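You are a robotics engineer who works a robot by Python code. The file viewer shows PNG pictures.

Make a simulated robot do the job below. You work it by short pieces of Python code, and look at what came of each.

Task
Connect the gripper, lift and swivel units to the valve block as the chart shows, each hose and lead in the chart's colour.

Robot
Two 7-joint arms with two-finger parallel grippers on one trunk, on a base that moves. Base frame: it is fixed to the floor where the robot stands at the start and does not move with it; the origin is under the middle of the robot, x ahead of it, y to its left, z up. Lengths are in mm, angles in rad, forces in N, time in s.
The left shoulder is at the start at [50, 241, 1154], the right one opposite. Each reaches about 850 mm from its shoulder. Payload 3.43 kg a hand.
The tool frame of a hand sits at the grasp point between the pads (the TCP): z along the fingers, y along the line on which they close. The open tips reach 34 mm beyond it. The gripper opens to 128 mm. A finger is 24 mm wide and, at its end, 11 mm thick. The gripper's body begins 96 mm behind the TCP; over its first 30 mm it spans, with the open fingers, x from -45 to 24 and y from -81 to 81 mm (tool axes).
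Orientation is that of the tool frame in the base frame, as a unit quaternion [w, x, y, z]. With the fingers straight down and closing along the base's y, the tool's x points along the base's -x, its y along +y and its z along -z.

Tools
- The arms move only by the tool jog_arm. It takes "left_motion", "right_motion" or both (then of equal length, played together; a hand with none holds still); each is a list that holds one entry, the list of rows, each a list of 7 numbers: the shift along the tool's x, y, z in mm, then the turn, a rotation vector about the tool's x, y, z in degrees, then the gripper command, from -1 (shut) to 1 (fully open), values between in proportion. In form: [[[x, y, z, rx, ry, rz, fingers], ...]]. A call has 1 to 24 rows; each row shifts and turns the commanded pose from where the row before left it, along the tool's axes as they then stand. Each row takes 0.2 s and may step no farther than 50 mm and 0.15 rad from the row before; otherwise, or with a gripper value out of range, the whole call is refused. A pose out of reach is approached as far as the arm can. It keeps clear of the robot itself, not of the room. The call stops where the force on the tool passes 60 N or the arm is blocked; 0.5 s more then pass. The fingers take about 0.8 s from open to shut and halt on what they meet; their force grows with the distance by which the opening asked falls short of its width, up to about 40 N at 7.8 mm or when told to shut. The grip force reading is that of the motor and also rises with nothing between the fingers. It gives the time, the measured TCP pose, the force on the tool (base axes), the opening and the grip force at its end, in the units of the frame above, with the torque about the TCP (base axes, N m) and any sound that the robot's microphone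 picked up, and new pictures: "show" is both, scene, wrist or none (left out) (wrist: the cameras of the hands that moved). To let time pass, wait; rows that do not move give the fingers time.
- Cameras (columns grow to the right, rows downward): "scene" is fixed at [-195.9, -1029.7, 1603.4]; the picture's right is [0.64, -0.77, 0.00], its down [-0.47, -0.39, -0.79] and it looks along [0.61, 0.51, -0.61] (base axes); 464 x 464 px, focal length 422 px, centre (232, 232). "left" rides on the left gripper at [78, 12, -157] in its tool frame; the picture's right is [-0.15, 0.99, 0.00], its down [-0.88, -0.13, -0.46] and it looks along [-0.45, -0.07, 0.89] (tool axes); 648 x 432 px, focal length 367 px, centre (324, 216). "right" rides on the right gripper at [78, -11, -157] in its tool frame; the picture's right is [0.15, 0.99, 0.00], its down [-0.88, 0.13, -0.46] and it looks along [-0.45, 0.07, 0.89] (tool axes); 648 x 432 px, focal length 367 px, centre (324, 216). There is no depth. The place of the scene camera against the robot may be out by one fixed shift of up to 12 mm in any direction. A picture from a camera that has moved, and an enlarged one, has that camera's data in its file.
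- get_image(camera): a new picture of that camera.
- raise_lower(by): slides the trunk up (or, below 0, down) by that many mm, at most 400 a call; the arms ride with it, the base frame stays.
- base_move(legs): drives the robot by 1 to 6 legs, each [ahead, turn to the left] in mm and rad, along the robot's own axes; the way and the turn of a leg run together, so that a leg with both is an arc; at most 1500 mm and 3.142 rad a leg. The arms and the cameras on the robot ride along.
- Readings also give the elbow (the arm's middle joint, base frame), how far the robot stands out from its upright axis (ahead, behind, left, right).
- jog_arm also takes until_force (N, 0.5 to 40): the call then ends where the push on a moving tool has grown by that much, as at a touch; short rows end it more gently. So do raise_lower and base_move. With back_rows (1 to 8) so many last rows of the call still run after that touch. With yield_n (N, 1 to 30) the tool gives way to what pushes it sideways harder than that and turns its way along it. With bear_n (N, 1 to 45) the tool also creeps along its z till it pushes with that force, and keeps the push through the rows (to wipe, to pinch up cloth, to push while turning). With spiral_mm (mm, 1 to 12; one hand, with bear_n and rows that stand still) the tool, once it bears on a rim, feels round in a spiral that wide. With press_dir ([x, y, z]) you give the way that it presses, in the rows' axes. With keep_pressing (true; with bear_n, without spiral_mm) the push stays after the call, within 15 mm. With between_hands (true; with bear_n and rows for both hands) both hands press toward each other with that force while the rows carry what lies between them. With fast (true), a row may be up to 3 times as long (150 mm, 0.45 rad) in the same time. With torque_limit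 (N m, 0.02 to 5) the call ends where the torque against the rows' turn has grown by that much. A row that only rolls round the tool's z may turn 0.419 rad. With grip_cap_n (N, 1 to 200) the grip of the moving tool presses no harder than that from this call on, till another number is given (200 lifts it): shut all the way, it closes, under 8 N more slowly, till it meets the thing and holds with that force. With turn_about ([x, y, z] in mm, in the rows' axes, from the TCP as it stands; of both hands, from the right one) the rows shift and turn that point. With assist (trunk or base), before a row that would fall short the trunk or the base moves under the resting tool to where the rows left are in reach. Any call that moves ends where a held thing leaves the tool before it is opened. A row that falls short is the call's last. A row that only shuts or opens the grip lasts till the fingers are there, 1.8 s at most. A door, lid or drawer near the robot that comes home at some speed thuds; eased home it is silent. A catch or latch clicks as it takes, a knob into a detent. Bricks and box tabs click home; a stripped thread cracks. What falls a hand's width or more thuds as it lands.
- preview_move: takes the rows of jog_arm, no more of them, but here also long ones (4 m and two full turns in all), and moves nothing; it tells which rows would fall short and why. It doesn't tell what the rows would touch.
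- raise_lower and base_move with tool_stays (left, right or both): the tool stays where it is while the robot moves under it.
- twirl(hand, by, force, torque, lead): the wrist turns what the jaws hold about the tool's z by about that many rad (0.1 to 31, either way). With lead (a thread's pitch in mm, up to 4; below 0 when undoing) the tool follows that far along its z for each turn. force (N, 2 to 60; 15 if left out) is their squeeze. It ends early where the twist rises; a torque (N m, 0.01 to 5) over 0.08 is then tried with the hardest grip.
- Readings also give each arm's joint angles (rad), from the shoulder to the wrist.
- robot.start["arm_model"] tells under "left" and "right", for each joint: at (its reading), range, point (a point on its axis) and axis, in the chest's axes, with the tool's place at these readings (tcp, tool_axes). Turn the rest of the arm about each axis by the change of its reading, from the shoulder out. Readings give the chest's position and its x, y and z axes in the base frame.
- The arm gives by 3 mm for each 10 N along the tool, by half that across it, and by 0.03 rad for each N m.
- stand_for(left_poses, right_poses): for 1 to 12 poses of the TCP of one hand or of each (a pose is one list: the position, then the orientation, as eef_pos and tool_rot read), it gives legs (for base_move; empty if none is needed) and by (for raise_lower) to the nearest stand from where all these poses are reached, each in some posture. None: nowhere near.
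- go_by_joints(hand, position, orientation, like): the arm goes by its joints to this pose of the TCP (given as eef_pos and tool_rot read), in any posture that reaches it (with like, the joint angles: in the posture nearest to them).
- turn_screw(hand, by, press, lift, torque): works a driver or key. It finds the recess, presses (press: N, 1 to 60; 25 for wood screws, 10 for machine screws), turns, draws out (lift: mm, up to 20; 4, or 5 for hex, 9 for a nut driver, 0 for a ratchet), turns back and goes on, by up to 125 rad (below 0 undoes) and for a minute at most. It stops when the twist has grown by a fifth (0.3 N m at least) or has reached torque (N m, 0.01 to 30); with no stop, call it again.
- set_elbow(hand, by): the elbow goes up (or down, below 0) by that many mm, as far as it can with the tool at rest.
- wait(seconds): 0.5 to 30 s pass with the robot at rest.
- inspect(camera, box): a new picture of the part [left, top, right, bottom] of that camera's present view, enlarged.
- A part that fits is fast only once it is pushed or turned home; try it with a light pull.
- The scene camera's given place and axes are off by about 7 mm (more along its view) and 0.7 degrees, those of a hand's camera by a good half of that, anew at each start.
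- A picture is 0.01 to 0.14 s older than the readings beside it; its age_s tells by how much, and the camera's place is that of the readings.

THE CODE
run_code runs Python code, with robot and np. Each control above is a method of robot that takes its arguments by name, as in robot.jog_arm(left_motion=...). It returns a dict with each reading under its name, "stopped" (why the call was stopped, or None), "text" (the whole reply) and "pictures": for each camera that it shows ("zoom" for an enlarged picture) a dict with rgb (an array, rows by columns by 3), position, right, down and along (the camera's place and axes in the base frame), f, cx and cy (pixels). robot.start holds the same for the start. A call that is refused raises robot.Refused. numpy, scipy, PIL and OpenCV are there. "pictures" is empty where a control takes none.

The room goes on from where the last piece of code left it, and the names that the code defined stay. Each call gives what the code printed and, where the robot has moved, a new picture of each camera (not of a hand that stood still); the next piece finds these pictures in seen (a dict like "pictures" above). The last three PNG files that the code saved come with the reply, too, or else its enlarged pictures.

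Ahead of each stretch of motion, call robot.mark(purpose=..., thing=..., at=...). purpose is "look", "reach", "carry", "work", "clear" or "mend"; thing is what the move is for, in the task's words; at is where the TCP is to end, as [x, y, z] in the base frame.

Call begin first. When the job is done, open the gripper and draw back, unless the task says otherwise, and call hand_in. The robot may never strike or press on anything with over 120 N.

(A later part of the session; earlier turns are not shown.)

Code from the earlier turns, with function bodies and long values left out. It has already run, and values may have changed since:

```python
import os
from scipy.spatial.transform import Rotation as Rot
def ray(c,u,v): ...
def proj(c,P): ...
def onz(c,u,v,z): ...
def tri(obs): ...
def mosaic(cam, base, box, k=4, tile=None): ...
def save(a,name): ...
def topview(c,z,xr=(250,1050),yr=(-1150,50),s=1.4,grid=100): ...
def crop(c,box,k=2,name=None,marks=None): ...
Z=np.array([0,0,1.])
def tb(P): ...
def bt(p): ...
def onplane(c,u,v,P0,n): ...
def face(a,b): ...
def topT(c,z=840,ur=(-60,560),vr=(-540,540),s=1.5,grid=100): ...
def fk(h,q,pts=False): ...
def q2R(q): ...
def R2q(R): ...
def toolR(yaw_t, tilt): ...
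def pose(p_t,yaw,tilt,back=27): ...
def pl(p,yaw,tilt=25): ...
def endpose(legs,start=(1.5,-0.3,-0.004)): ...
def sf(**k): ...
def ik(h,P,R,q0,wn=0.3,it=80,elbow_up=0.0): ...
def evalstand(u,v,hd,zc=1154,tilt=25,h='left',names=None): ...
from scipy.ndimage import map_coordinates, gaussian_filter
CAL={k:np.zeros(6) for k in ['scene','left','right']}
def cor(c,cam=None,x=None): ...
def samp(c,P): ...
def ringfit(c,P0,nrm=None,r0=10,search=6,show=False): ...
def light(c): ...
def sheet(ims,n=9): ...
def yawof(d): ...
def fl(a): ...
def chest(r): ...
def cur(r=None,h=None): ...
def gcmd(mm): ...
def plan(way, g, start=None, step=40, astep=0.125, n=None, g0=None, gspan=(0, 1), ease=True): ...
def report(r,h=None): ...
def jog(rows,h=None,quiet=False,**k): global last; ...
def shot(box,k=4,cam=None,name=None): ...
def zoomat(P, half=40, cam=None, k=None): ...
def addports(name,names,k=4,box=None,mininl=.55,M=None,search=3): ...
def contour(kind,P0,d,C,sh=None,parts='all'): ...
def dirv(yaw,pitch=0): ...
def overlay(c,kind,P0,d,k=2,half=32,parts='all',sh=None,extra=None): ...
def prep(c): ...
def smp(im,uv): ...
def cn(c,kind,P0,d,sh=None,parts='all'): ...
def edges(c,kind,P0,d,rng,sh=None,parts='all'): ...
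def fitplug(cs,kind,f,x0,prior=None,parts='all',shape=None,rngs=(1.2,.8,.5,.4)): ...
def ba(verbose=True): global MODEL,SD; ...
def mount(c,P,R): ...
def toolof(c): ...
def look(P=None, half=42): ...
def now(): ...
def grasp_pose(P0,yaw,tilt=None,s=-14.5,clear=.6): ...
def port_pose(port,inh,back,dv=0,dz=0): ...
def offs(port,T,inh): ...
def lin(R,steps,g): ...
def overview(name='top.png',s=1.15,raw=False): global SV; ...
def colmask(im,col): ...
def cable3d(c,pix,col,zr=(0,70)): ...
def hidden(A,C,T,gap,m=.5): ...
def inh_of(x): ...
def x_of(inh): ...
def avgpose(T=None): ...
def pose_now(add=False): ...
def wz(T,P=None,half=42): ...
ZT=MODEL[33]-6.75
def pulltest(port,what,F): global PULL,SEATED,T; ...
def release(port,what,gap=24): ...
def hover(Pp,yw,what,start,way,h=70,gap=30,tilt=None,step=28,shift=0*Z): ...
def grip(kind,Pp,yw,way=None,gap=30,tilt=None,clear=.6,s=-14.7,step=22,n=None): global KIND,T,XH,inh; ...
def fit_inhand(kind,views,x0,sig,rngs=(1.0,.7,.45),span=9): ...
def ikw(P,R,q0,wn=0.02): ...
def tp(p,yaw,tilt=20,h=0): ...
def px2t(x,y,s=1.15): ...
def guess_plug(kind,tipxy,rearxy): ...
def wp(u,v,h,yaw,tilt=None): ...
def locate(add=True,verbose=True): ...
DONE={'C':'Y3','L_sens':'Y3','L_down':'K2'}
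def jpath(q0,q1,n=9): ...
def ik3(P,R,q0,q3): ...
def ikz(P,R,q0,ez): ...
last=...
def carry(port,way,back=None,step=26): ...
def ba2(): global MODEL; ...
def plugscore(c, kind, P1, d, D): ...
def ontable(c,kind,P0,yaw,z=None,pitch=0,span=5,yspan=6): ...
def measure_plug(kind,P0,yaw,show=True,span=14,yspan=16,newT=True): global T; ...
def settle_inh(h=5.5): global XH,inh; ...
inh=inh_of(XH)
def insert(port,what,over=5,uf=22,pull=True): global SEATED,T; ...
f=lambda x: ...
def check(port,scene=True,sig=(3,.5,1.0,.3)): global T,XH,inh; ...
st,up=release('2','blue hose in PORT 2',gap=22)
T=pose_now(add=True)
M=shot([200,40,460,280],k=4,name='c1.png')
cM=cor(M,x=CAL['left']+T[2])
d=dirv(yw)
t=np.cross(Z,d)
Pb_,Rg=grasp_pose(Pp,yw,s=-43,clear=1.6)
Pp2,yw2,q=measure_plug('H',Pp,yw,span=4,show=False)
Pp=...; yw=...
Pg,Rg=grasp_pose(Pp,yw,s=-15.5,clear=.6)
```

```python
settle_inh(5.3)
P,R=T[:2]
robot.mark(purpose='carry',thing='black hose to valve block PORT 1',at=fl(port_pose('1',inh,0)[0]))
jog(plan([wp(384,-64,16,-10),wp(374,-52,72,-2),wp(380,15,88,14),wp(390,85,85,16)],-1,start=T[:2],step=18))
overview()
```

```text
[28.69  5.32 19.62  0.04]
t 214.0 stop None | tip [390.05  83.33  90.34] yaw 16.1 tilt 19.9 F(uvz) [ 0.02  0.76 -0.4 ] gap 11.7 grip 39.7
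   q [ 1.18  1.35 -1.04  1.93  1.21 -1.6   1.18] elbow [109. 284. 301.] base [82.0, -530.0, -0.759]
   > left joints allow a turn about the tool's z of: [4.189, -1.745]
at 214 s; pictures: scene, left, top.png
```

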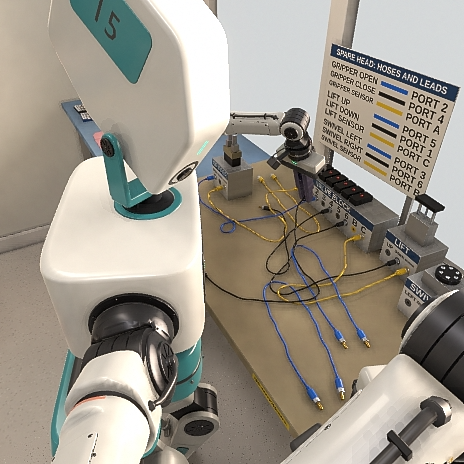

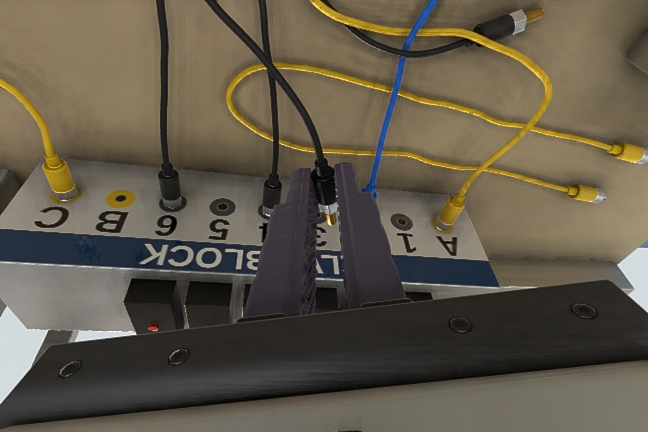

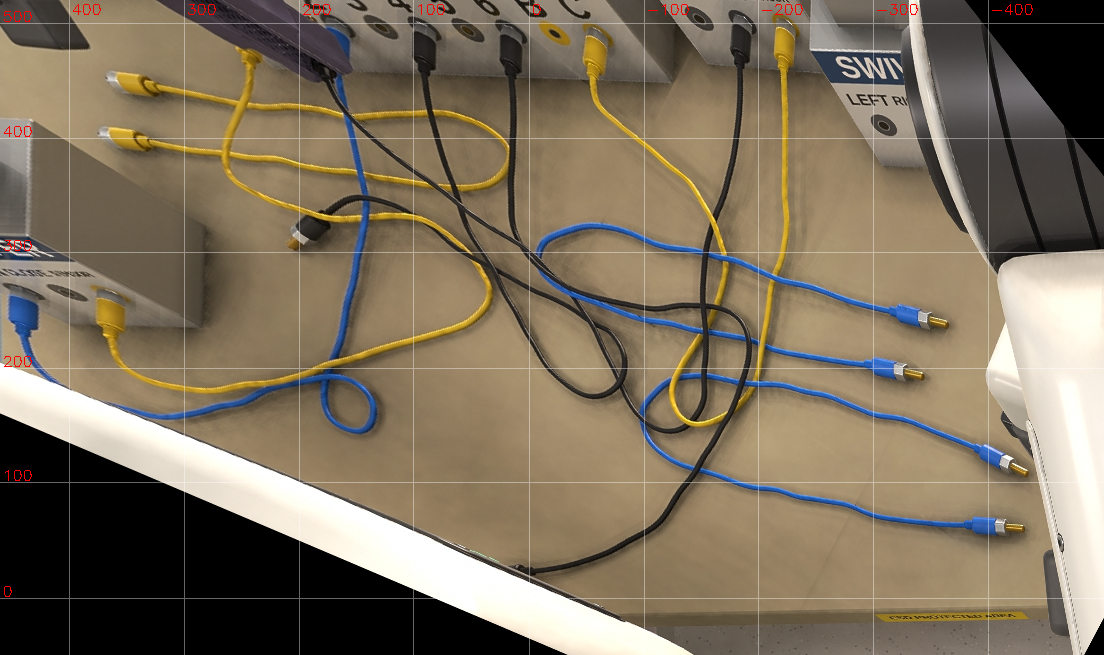

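```python
T=avgpose()
carry('1',[wp(400,148,74,6),wp(410,162,52,0)],step=18)
check('1')
```

```text
t 216.6 stop None | tip [422.64 163.44  44.11] yaw -1.8 tilt 19.8 F(uvz) [-0.07  0.19  0.1 ] gap 11.6 grip 39.6
   q [ 1.04  1.51 -1.09  1.71  1.36 -1.23  0.57] elbow [ 69. 310. 310.] base [82.0, -530.0, -0.759]
   > left joints allow a turn about the tool's z of: [3.491, -2.443]
rings ['3', '5', 'B'] corr [ 2.06 -0.13  0.17] [0.01 0.04 0.02] rms px 0.14
in hand before [28.69  5.32 19.62  0.04] now [27.52  5.25 20.99  0.25]
offset [-24.44   1.08  -1.4 ] [ 0.25 -1.17]
at 217 s; pictures: scene, left, c1.png
```

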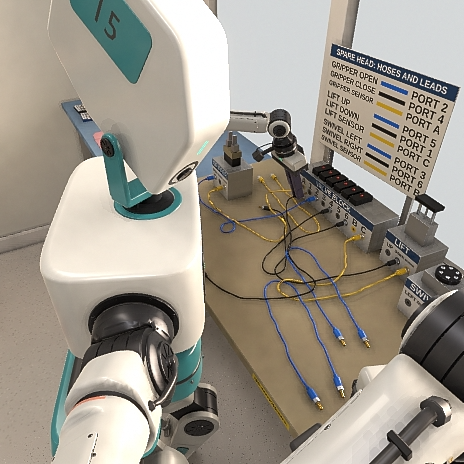

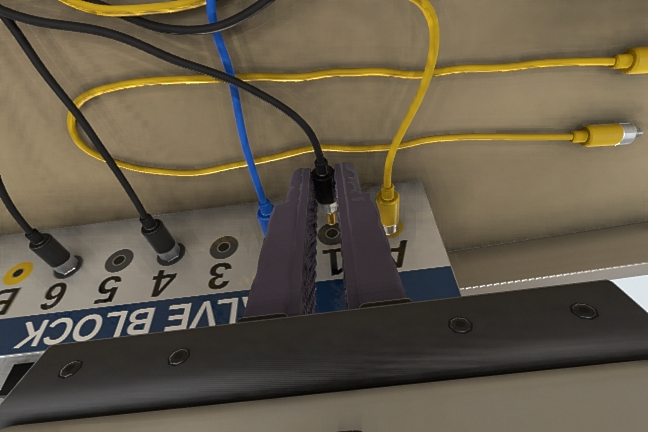

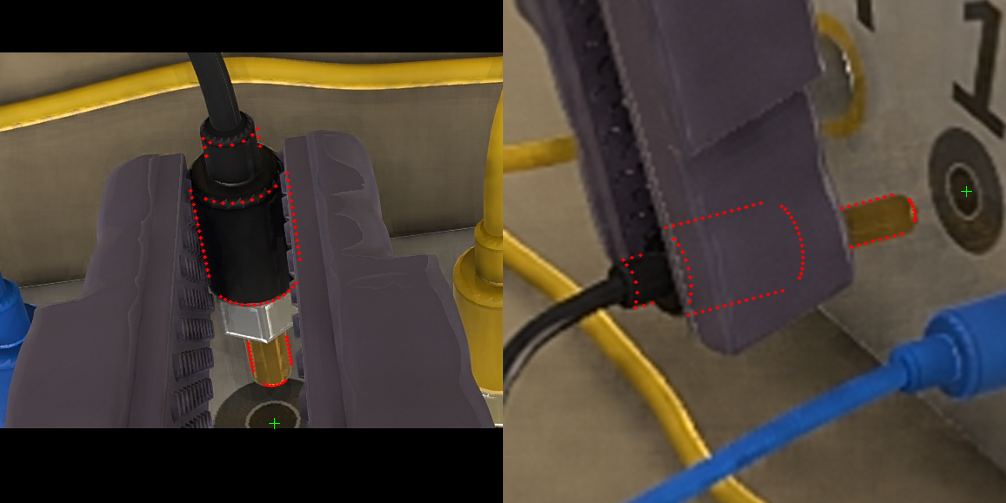

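```python
insert('1','black hose in PORT 1')
if SEATED: DONE['1']='K2'
overview()
```

```text
t 220.3 stop None | tip [449.59 162.17  45.87] yaw -2.3 tilt 20.1 F(uvz) [-10.03  -0.19   2.2 ] gap 11.7 grip 39.8
   q [ 1.06  1.44 -1.07  1.6   1.33 -1.26  0.52] elbow [ 88. 299. 302.] base [82.0, -530.0, -0.759]
   > left joints allow a turn about the tool's z of: [3.491, -2.443]
   > heard: snap
rings ['3', '5'] corr [ 0.58 -0.72  0.13] [0.03 0.03 0.01] rms px 0.05
pushed: offset [ 1.08  0.09 -0.17] [-0.17 -0.73] F -10.0
rings ['3', '5'] corr [ 0.93 -0.35  0.24] [ 0.02  0.05 -0.01] rms px 0.11
pulled: offset [ 0.97  0.09 -0.1 ] F 3.7 holds []
at 222 s; pictures: scene, left, top.png
```

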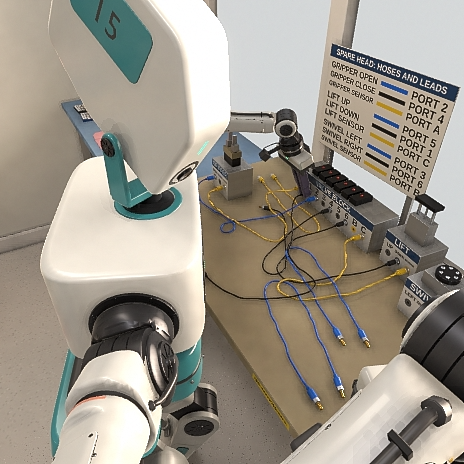

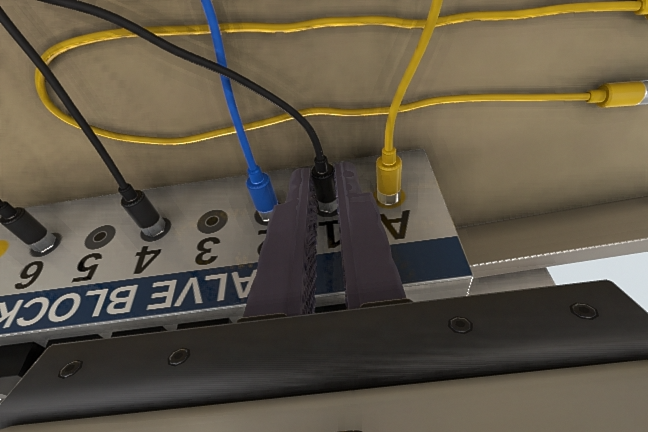

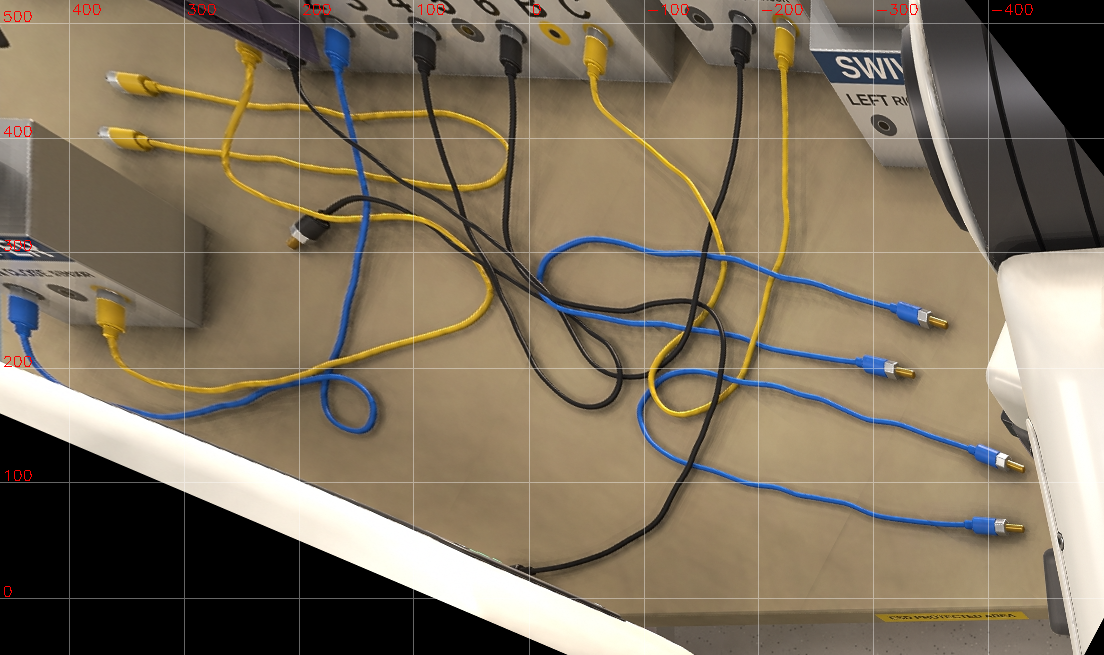

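```python
Pp,yw=guess_plug('H',(290,247),(331,209))
c,Rb=chest(last)
for y in (110,120,130,140):
    for tl in (20,):
        P_,R_=grasp_pose(Pp,y,tl)
        for ez in (300,360,420):
            q,e=ikz(P_,R_,[1.0,1.7,-1.1,2.0,1.2,-1.6,2.7],ez);print(y,tl,ez,q,round(e,1))
z=cor(zoomat(Pp,half=38.7,cam='scene'));save(overlay(z,'H',Pp,dirv(yw),k=1.5,half=60),'c1.png')
```

```text
scene: [312.72 200.38  12.13] 131.0 1.13
110 20 300 [ 1.3   1.34 -1.43  1.68  1.33 -1.76  2.63] 0.0
110 20 360 [ 2.08  1.27 -2.38  1.68  1.52 -1.55  2.67] 0.0
110 20 420 [ 2.21  1.21 -2.57  1.68  1.58 -1.48  2.67] 0.2
120 20 300 [ 1.33  1.31 -1.46  1.6   1.38 -1.78  2.75] 0.0
120 20 360 [ 2.04  1.24 -2.35  1.6   1.59 -1.56  2.77] 0.0
120 20 420 [ 2.18  1.18 -2.57  1.59  1.67 -1.48  2.77] 0.2
130 20 300 [ 1.35  1.29 -1.47  1.51  1.42 -1.79  2.87] 0.0
130 20 360 [ 2.01  1.22 -2.34  1.51  1.65 -1.57  2.87] 0.0
130 20 420 [ 2.15  1.15 -2.57  1.51  1.75 -1.48  2.86] 0.1
140 20 300 [ 1.36  1.27 -1.48  1.43  1.47 -1.8   2.98] 0.0
140 20 360 [ 1.99  1.2  -2.33  1.43  1.72 -1.57  2.97] 0.0
140 20 420 [ 2.13  1.13 -2.57  1.43  1.82 -1.49  2.96] 0.1
at 222 s; pictures: c1.png
```

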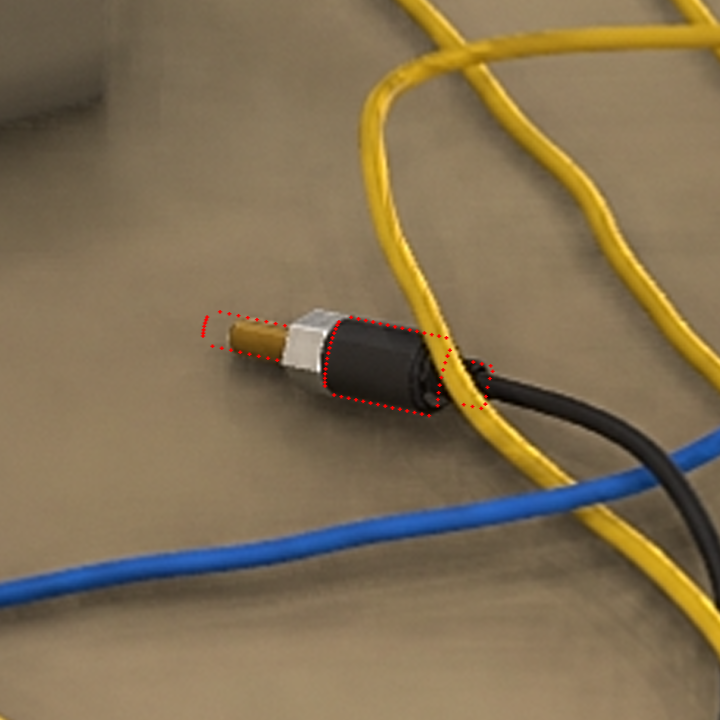

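```python
zK=z
st,up=release('1','black hose in PORT 1',gap=21)
hover(Pp,126,'black hose for GRIPPER CLOSE, second plug',st,[(up[0]-up[1][:,2]*8,up[1]),wp(375,165,92,50)],h=66,step=30,gap=22)
T=pose_now(add=True)
M=shot([220,60,440,240],k=4,name='c1.png');cM=cor(M,x=CAL['left']+T[2])
P2,y2,q=ontable(cM,'H',Pp,yw,span=8,yspan=12);print(tb(P2),y2,q)
f=lambda x:(np.array(x[:3]),dirv(x[3],x[4]))
x,q=fitplug([cM,zK],'H',f,[*P2,y2,-3],rngs=(2,1.2,.8,.5));print(tb(x[:3]),x[3:],q)
save(np.hstack([overlay(k,'H',*f(x),k=1.6,half=38) for k in (cM,zK)]),'c3.png')
```

```text
t 227.7 stop None | tip [334.19 168.27  72.79] yaw 126.1 tilt 20.2 F(uvz) [-0.45 -0.5  -0.1 ] gap 21.1 grip 0.0
   q [ 1.29  1.22 -1.18  1.5   1.36 -2.02  2.81] elbow [140. 257. 295.] base [82.0, -530.0, -0.759]
   > left joints allow a turn about the tool's z of: [5.76, -0.175]
rings [] corr [0. 0. 0.] [0. 0. 0.] None
[309.19 200.44  12.13] 124.27158322752719 0.7617375958630984
[308.73 200.9   10.96] [124.74  -1.58] 0.877906976744186
at 228 s; pictures: scene, left, c1.png, c3.png
```

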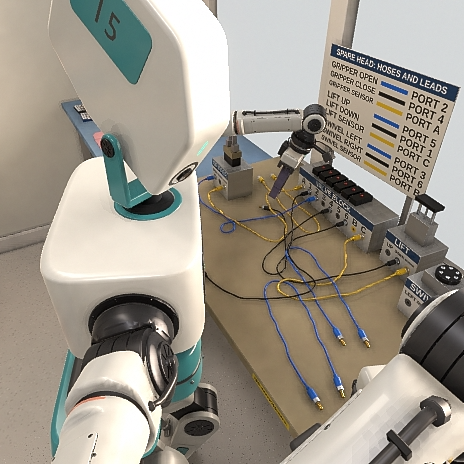

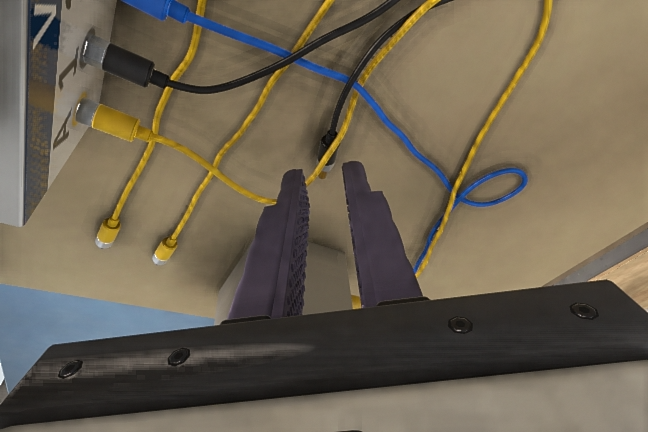

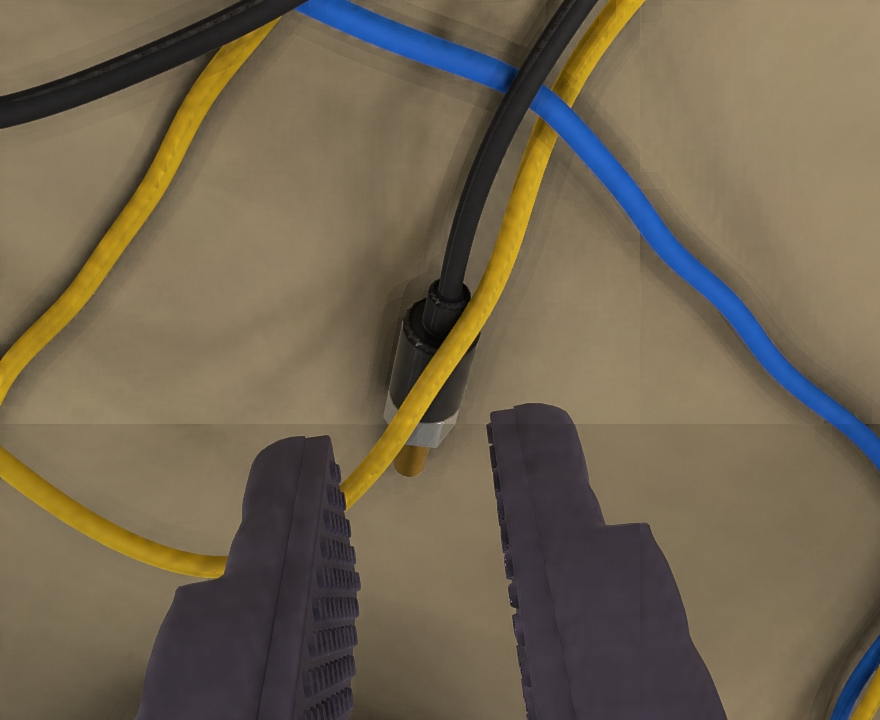

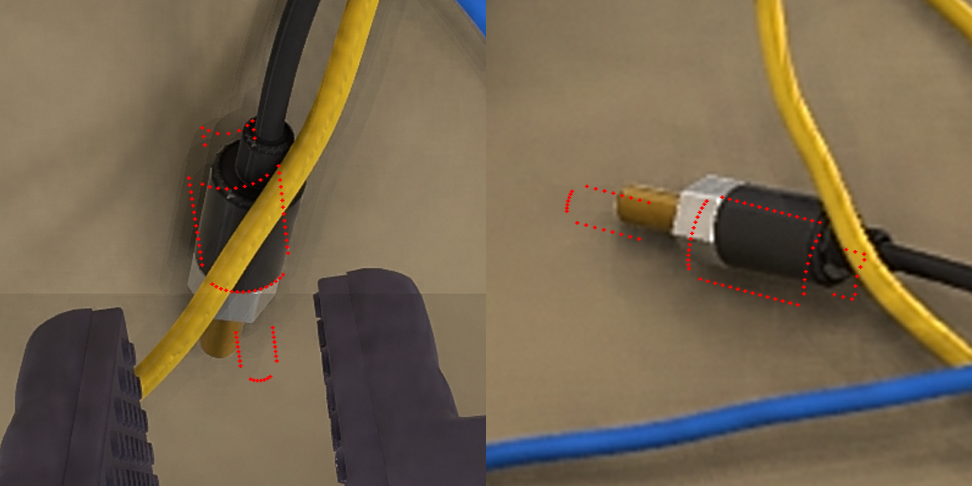

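```python
def unover(c,P0,d,k,half,x,y):
    m=proj(c,P0-d*12);sc=c['f']/((P0-c['position'])@c['along']);N=int(2*half*k*4);s=N/(2*half*sc)
    return m+(np.array([x,y])-N/2)/s
a=unover(zK,*f(x),1.6,38,133,203);b=unover(zK,*f(x),1.6,38,396,247)
tipP,e1=tri([(cM,410,463),(zK,*a)]);rearP,e2=tri([(cM,450,294),(zK,*b)])
dd=(tipP-rearP);print(tb(tipP),tb(rearP),e1,e2,np.linalg.norm(dd));dd/=np.linalg.norm(dd);print(yawof(dd),np.degrees(np.arcsin(dd[2])))
x2,q=fitplug([cM,zK],'H',f,[*(tipP-dd*14.3),yawof(dd),np.degrees(np.arcsin(dd[2]))],rngs=(.8,.5,.4));print(tb(x2[:3]),x2[3:],q)
save(np.hstack([overlay(k,'H',*f(x2),k=1.6,half=38) for k in (cM,zK)]),'c3.png')
m=colmask(zK['rgb'],'Y').astype(np.float32);PK=x2[:3];dK=dirv(x2[3]);tK=np.cross(Z,dK)
for u,v in [(600,45),(555,125),(520,205),(492,290),(455,350),(420,400),(385,450),(352,492),(215,567),(100,528),(10,468)]:
    zs=ZT+np.arange(0,70,.3);P=np.array([onz(cM,u,v,z) for z in zs]);uv=proj(zK,P)
    s=map_coordinates(m,[uv[:,1]-.5,uv[:,0]-.5],order=1)>.5
    runs=np.split(np.arange(len(zs)),np.where(np.diff(s))[0]+1)
    print((u,v),[[round((P[r].mean(0)-PK)@dK),round((P[r].mean(0)-PK)@tK),round(P[r].mean(0)[2]-ZT)] for r in runs if s[r[0]] and len(r)>3])
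```

```text
[308.2  211.73   8.65] [326.48 165.67  22.8 ] [0.06741072929802193, 0.06741072929791307] [0.371314251765224, 0.3713142517651497] 51.5367288282755
111.64098070689865 -15.934338874199822
[313.76 197.79  12.74] [111.92 -14.56] 0.872093023255814
(600, 45) [[-76, 18, 13], [-90, 10, 43]]
(555, 125) [[-79, 6, 44]]
(520, 205) [[-50, 10, 14], [-69, 3, 47]]
(492, 290) [[-36, 7, 18], [-38, 6, 21], [-58, 0, 52]]
(455, 350) [[-26, 2, 22], [-50, -4, 55]]
(420, 400) [[-18, -3, 26], [-42, -8, 56]]
(385, 450) [[14, -5, 1], [-10, -9, 29], [-32, -12, 56]]
(352, 492) [[-3, -14, 33], [-24, -17, 56]]
(215, 567) [[6, -37, 43]]
(100, 528) [[31, -60, 8], [5, -57, 35], [-27, -53, 69]]
(10, 468) [[14, -76, 11], [-10, -70, 39], [-25, -67, 55]]
at 228 s; pictures: c3.png
```

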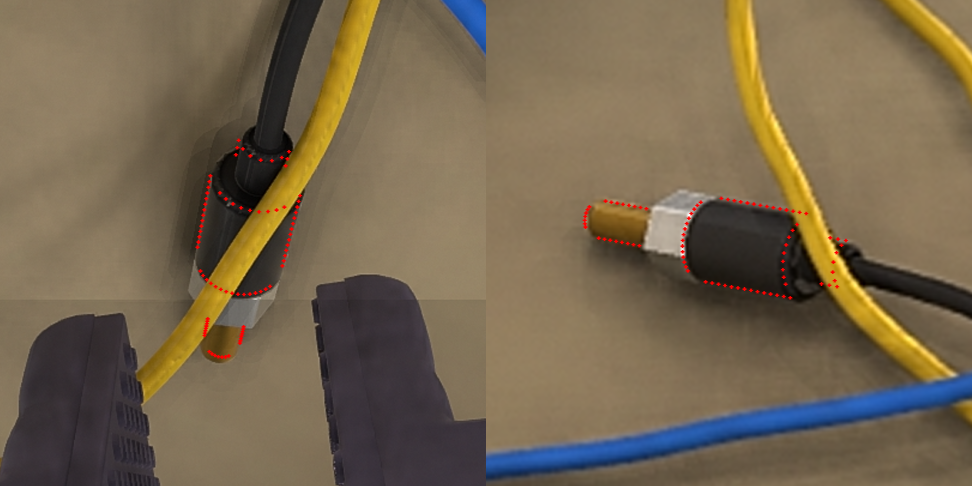

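```python
yw=112.;PK0=np.array([PK[0],PK[1],MODEL[33]])
def gp(s,clear,y=0,tilt=8):
    P_,R_=grasp_pose(PK0,yw,tilt,s=s,clear=clear);return P_+R_[:,1]*y,R_
P,R=avgpose();T=(P,R,T[2])
rows=plan([gp(16,62),gp(27,42),gp(27,12),gp(21,2.5),gp(0,2.2),gp(-16,2)],gcmd(22),start=T[:2],step=13)
print(robot.preview_move(left_motion=[rows[:24]])['text'],len(rows))
jog(rows)
T=pose_now();cw=wz(T,half=56);cs=cor(zoomat(PK,half=38.7,cam='scene'))
save(np.hstack([overlay(k,'H',*f(x2),k=1.6,half=42) for k in (cw,cs)]),'c3.png')
```

```text
every row is in reach 15
t 231.1 stop None | tip [319.65 181.9    8.54] yaw 111.9 tilt 8.1 F(uvz) [0.19 0.61 0.1 ] gap 21.1 grip 0.1
   q [ 1.11  1.47 -1.22  1.72  1.44 -1.59  2.58] elbow [ 77. 305. 303.] base [82.0, -530.0, -0.759]
   > left joints allow a turn about the tool's z of: [5.585, -0.349]
at 231 s; pictures: scene, left, c3.png
```

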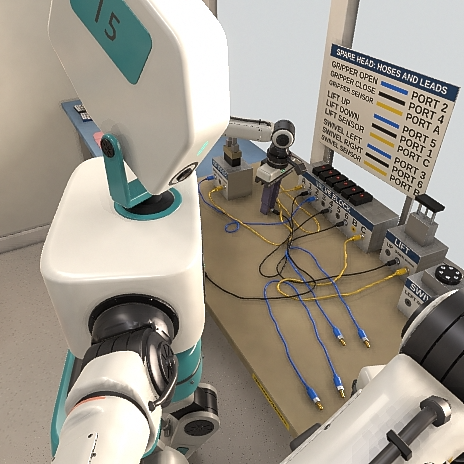

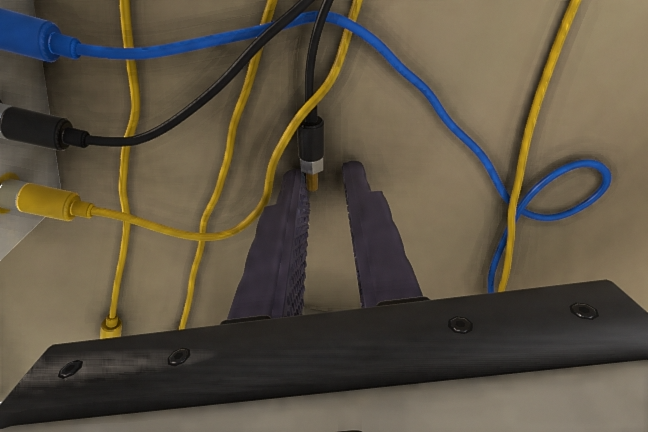

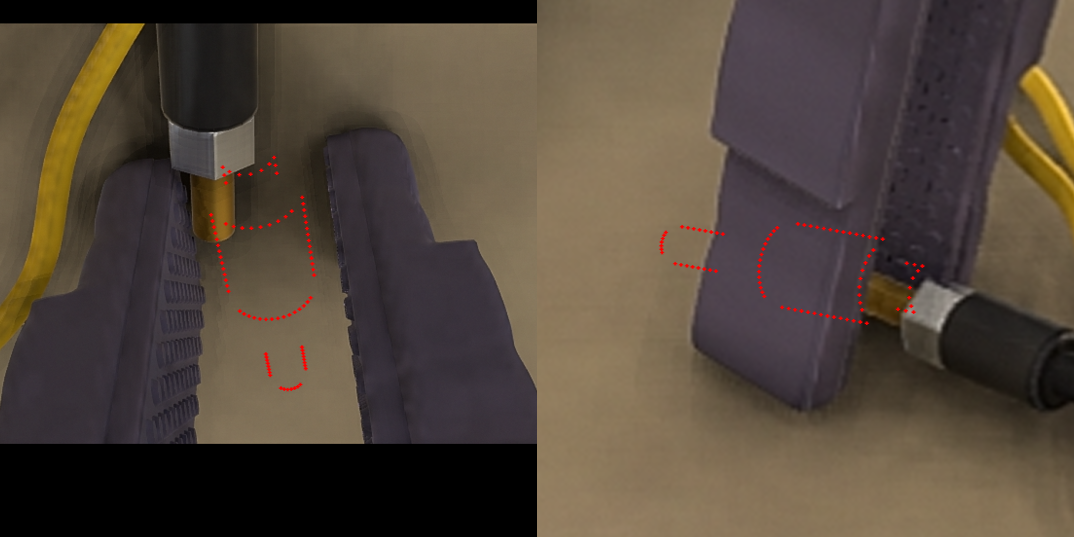

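```python
M=shot([220,40,440,240],k=4,name='c1.png');cM=cor(M,x=CAL['left']+T[2])
zK=cor(zoomat(PK-dK*30,half=38.7,cam='scene'))
x3,q=fitplug([cM,zK],'H',f,[*(PK-dK*29-tK*7.5),104,-10],rngs=(3,2,1.2,.8,.5));print(tb(x3[:3]),x3[3:],q)
save(np.hstack([overlay(k,'H',*f(x3),k=1.6,half=45) for k in (cM,zK)]),'c3.png')
```

```text
[330.52 171.66  12.5 ] [103.74  -7.27] 0.8023255813953488
at 231 s; pictures: c1.png, c3.png
```

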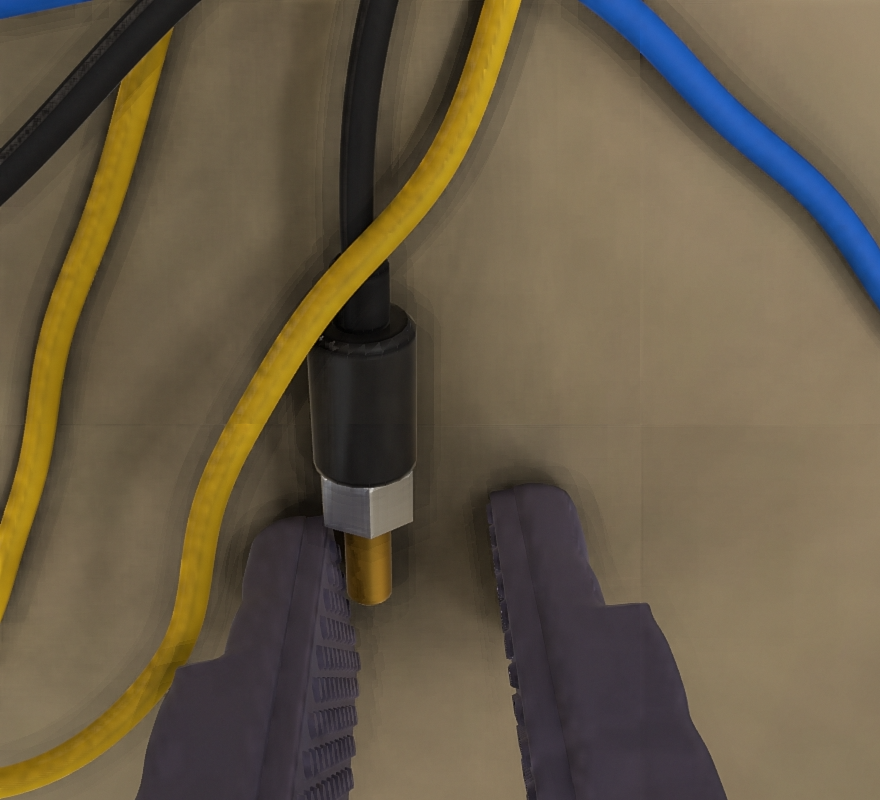

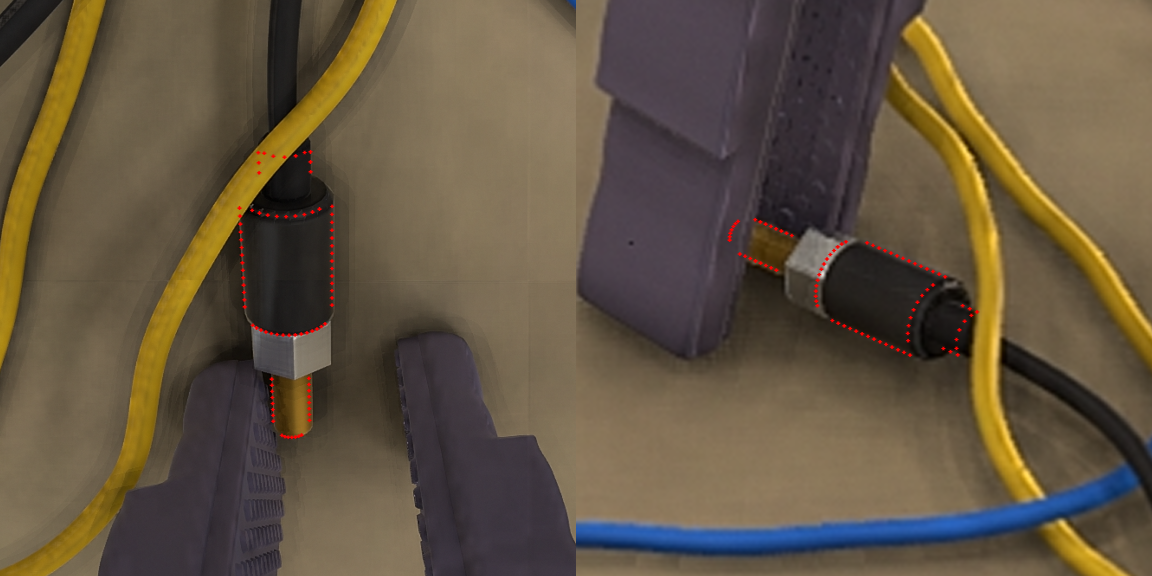

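```python
yw=103.7;PK=x3[:3];dK=dirv(yw);tK=np.cross(Z,dK);PK0=np.array([PK[0],PK[1],MODEL[33]])
P,R=avgpose();T=(P,R,T[2])
rows=plan([gp(14,2.2,-1,9.5),gp(0,2,-1.5,11),gp(-16,1.6,-1.5,12)],gcmd(27),start=T[:2],step=6,g0=gcmd(21),gspan=(0,.2))
jog(rows)
T=pose_now();cw=wz(T,half=50);cs=cor(zoomat(PK,half=38.7,cam='scene'))
x4,q=fitplug([cw],'H',f,x3,prior=lambda x:[(x[2]-x3[2])/.1,(x[4]-x3[4])/1.],rngs=(3,2,1.2,.8,.5));print(tb(x4[:3]),x4[3:],q)
save(np.hstack([overlay(k,'H',*f(x4),k=1.6,half=42) for k in (cw,cs)]),'c3.png')
```

```text
t 233.4 stop None | tip [336.41 157.59   9.53] yaw 103.6 tilt 11.9 F(uvz) [-0.73  2.94  2.3 ] gap 26.8 grip 0.4
   q [ 1.2   1.35 -1.29  1.69  1.36 -1.68  2.52] elbow [106. 284. 297.] base [82.0, -529.9, -0.759]
   > left joints allow a turn about the tool's z of: [5.411, -0.349]
rings [] corr [0. 0. 0.] [0. 0. 0.] None
[329.32 170.08  12.5 ] [103.57  -7.37] 1.0
at 233 s; pictures: scene, left, c3.png
```

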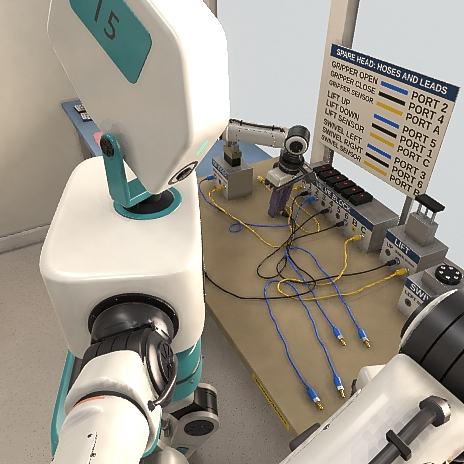

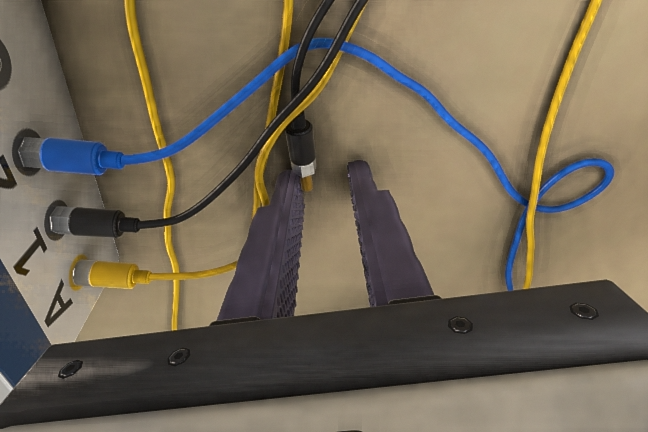

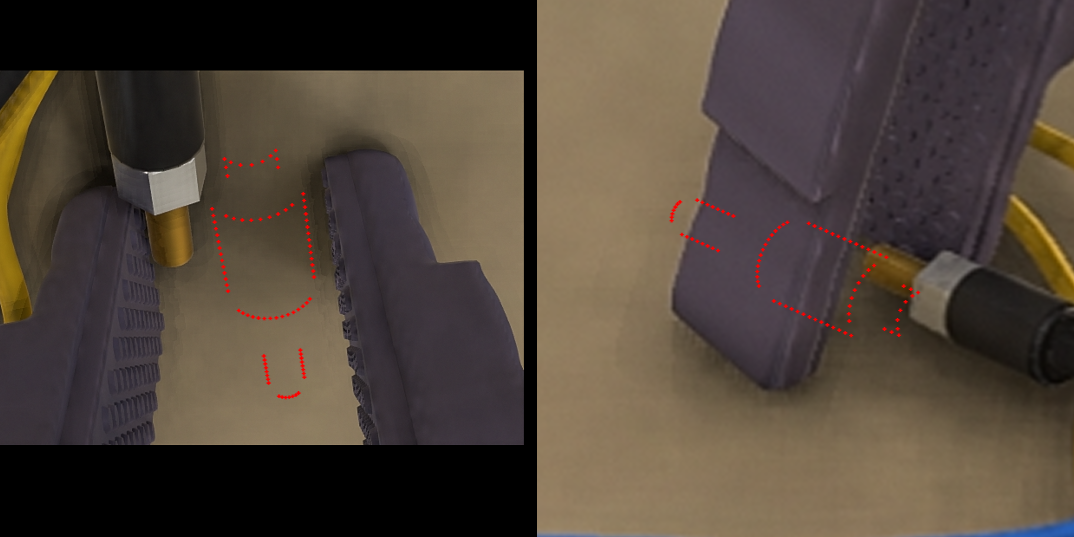

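```python
P,R=avgpose()
Pe,Re=wp(262,236,5.5,116,tilt=12)
robot.mark(purpose='mend',thing='black hose plug, drawn out from under the yellow lead by its pin',at=fl(Pe))
jog([[0,0,0,0,0,0,-1]])
gap=last['left_finger_gap']
if 3<gap<8:
    T=pose_now()
    jog(plan([wp(316,182,10,112,tilt=12),wp(285,212,9,120,tilt=12),(Pe,Re)],-1,start=T[:2],step=14))
T=pose_now();cw=wz(T,half=56);save(cw['rgb'],'c3.png')
```

```text
t 234.4 stop None | tip [335.62 157.56  10.22] yaw 103.6 tilt 11.8 F(uvz) [ 0.03 -0.63  2.2 ] gap 5.0 grip 40.2
   q [ 1.2   1.35 -1.29  1.69  1.36 -1.68  2.52] elbow [112. 284. 294.] base [81.9, -530.0, -0.759]
   > left joints allow a turn about the tool's z of: [5.411, -0.349]
rings [] corr [0. 0. 0.] [0. 0. 0.] None
t 236.9 stop None | tip [262.15 235.91  11.32] yaw 116.4 tilt 11.8 F(uvz) [0.43 0.28 0.  ] gap 5.0 grip 39.9
   q [ 1.11  1.67 -1.3   1.86  1.46 -1.56  2.62] elbow [ 29. 330. 331.] base [82.0, -530.0, -0.759]
   > left joints allow a turn about the tool's z of: [5.585, -0.349]
at 237 s; pictures: scene, left, c3.png
```

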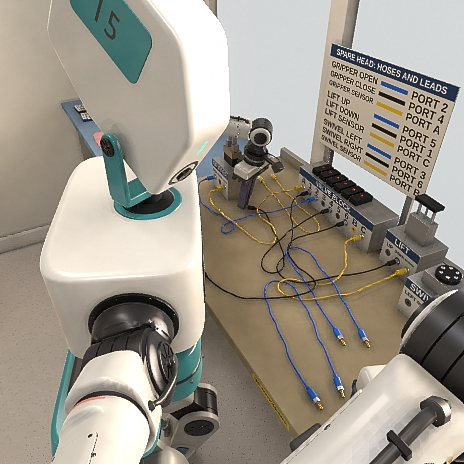

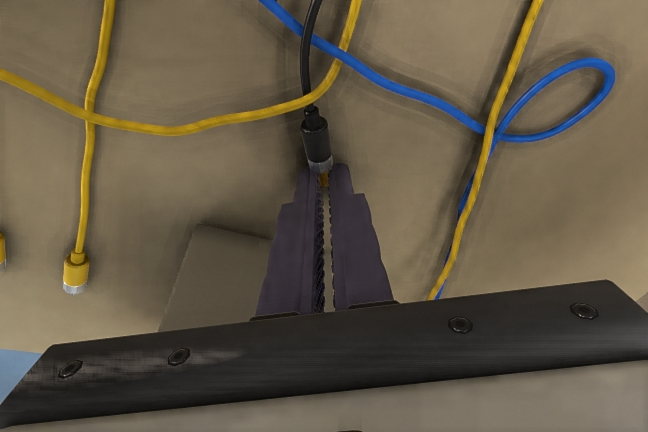

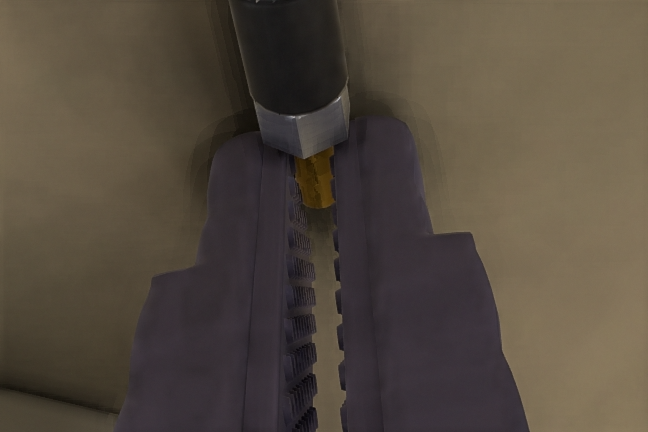

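```python
jog([[0,0,1.5,0,0,0,-1],[0,0,0,0,0,0,gcmd(32)]])
T=pose_now();P,R=T[:2]
M=shot([220,40,440,240],k=4,name='c1.png');cM=cor(M,x=CAL['left']+T[2])
P0=P+R@[13,0,30];zK=cor(zoomat(P0,half=38.7,cam='scene'))
P2,y2,q=ontable(cM,'H',P0,116,span=10,yspan=12);print(tb(P2),y2,q)
x4,q=fitplug([cM,zK],'H',f,[*P2,y2,-5],rngs=(2,1.2,.8,.5));print(tb(x4[:3]),x4[3:],q)
save(np.hstack([overlay(k,'H',*f(x4),k=1.6,half=45) for k in (cM,zK)]),'c3.png')
```

```text
t 237.8 stop None | tip [261.93 235.93   9.12] yaw 116.4 tilt 11.8 F(uvz) [-1.38 -0.87  0.7 ] gap 32.2 grip 0.0
   q [ 1.11  1.67 -1.3   1.86  1.46 -1.55  2.62] elbow [ 29. 329. 332.] base [82.0, -530.0, -0.759]
   > left joints allow a turn about the tool's z of: [5.585, -0.349]
[279.66 225.87  12.13] 109.66196776091239 1.1303196471405599
[280.15 225.25  11.82] [109.02  -4.1 ] 0.8837209302325582
at 238 s; pictures: scene, left, c1.png, c3.png
```

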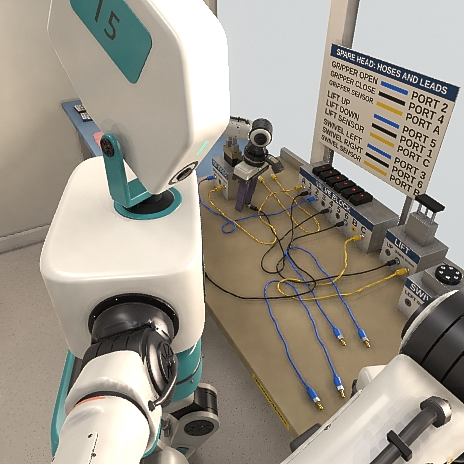

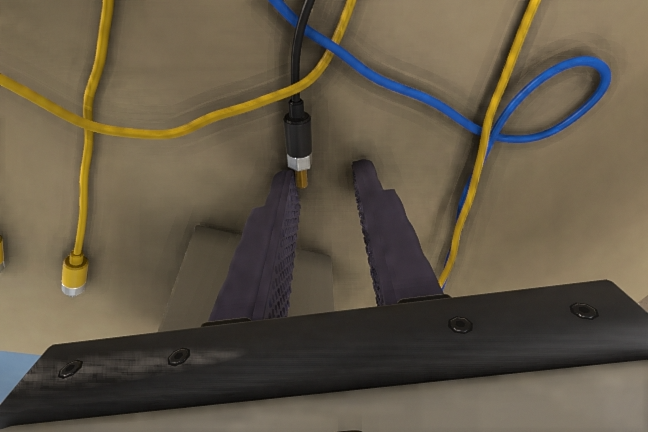

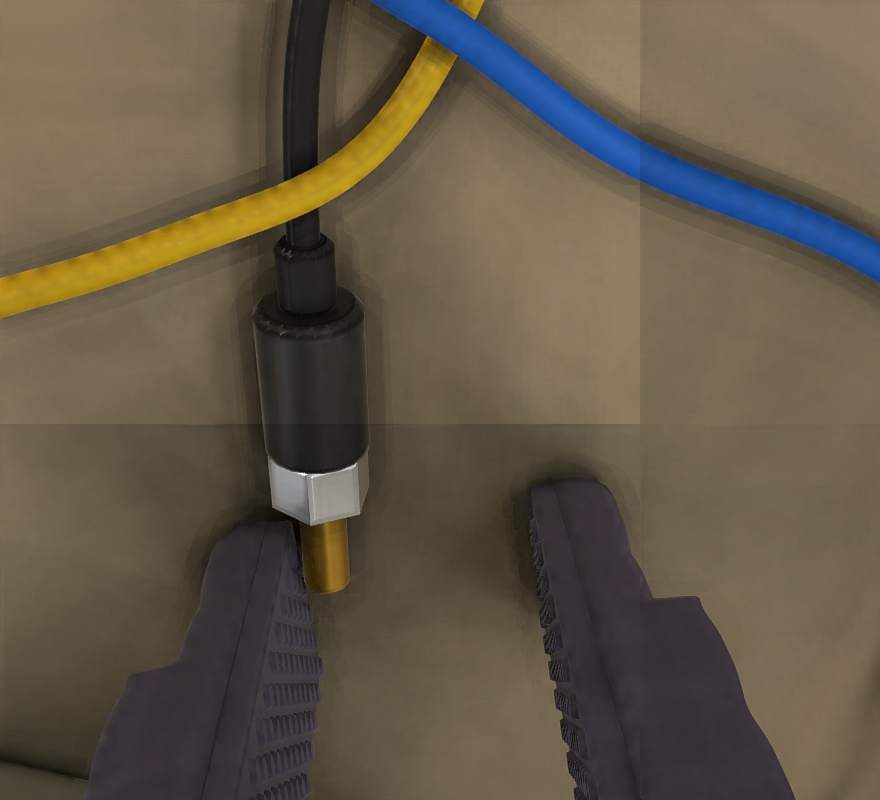

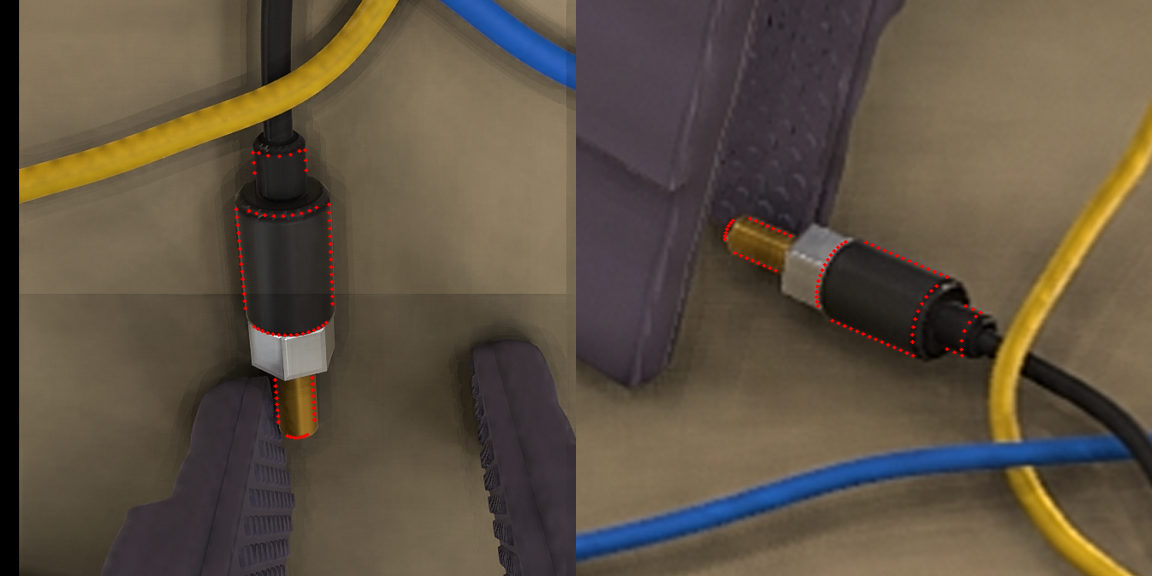

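```python
yw=109.;PK=x4[:3];PK0=np.array([PK[0],PK[1],MODEL[33]])
robot.mark(purpose='mend',thing='black hose plug, grip on its body',at=fl(gp(-15.5,1,-4,16)[0]))
w=[T[:2],gp(15,2.2,-1,13),gp(1,2,-5,14.5),gp(-12,1.5,-5,15.5),gp(-15.7,.9,-4,16)]
rows=[fl(a[1].T@(b[0]-a[0]))+fl(np.degrees(Rot.from_matrix(a[1].T@b[1]).as_rotvec()))+[gcmd(38)] for a,b in zip(w,w[1:])]
print(np.array(rows))
jog(rows+[[0,0,0,0,0,0,gcmd(38)],[0,0,0,0,0,0,-1]])
KIND='H';T=pose_now();P,R=T[:2];cw=wz(T);cs=cor(zoomat(P+R@[0,0,34],half=38.7,cam='scene'))
XH=fit_inhand(KIND,[(cw,T,1),(cs,T,1)],np.array([26.5,6.5,20,0]),[4,1.5,3,.3]);inh=inh_of(XH);print(XH)
save(np.hstack([overlay(k,KIND,P+R@inh[0],R@inh[1],k=1.7,half=37) for k in (cw,cs)]),'c1.png')
```

```text
[[  3.58 -13.28  -2.14   1.69  -1.23   7.28  -0.41]
 [ 14.51  -4.    -3.24  -0.    -1.5   -0.    -0.41]
 [ 13.25   0.    -2.96   0.    -1.     0.    -0.41]
 [  4.     1.    -0.51  -0.    -0.5    0.    -0.41]]
t 240.4 stop None | tip [289.82 210.27   9.23] yaw 108.7 tilt 16.1 F(uvz) [-0.45 -1.04 -0.5 ] gap 12.6 grip 40.2
   q [ 1.12  1.51 -1.26  1.81  1.36 -1.68  2.58] elbow [ 69. 310. 311.] base [82.0, -530.0, -0.759]
   > left joints allow a turn about the tool's z of: [5.585, -0.349]
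[27.45  6.64 19.27  0.02]
at 241 s; pictures: scene, left, c1.png
```

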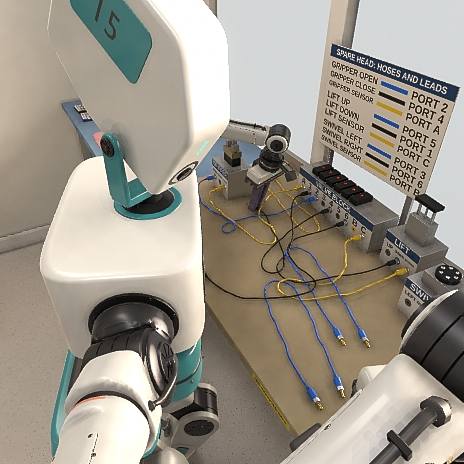

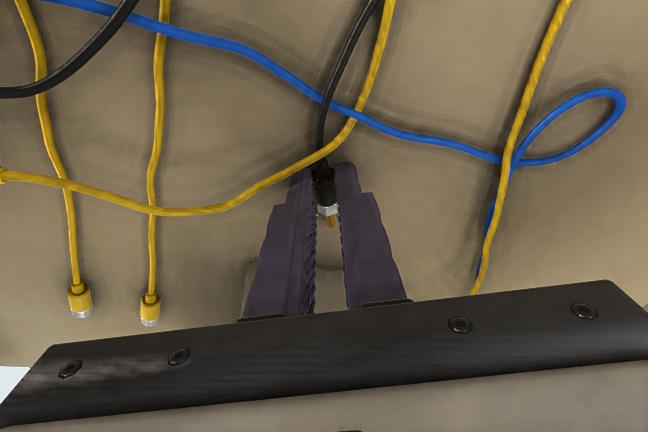

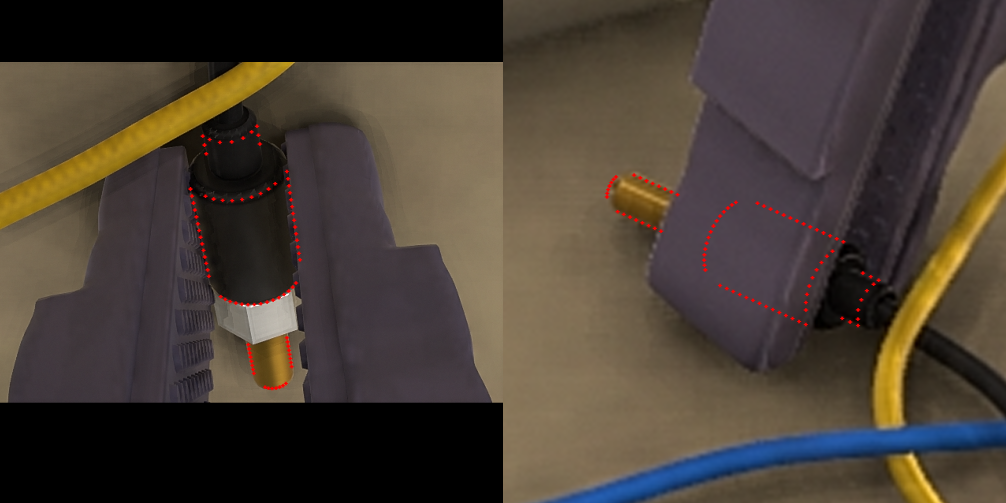

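```python
robot.mark(purpose='carry',thing='black hose to GRIPPER CLOSE',at=fl(port_pose('G_close',inh,0)[0]))
jog(plan([wp(284,214,40,108,17),wp(235,238,78,95,19),wp(178,290,82,62,19)],-1,start=T[:2],step=20))
overview()
```

```text
t 243.7 stop None | tip [177.61 288.39  86.9 ] yaw 62.2 tilt 18.7 F(uvz) [ 1.26 -1.01 -0.2 ] gap 12.6 grip 40.4
   q [ 1.28  2.22 -1.32  2.33  1.38 -1.47  1.63] elbow [-131.  342.  375.] base [82.0, -530.0, -0.759]
   > left joints allow a turn about the tool's z of: [4.538, -1.396]
at 244 s; pictures: scene, left, top.png
```

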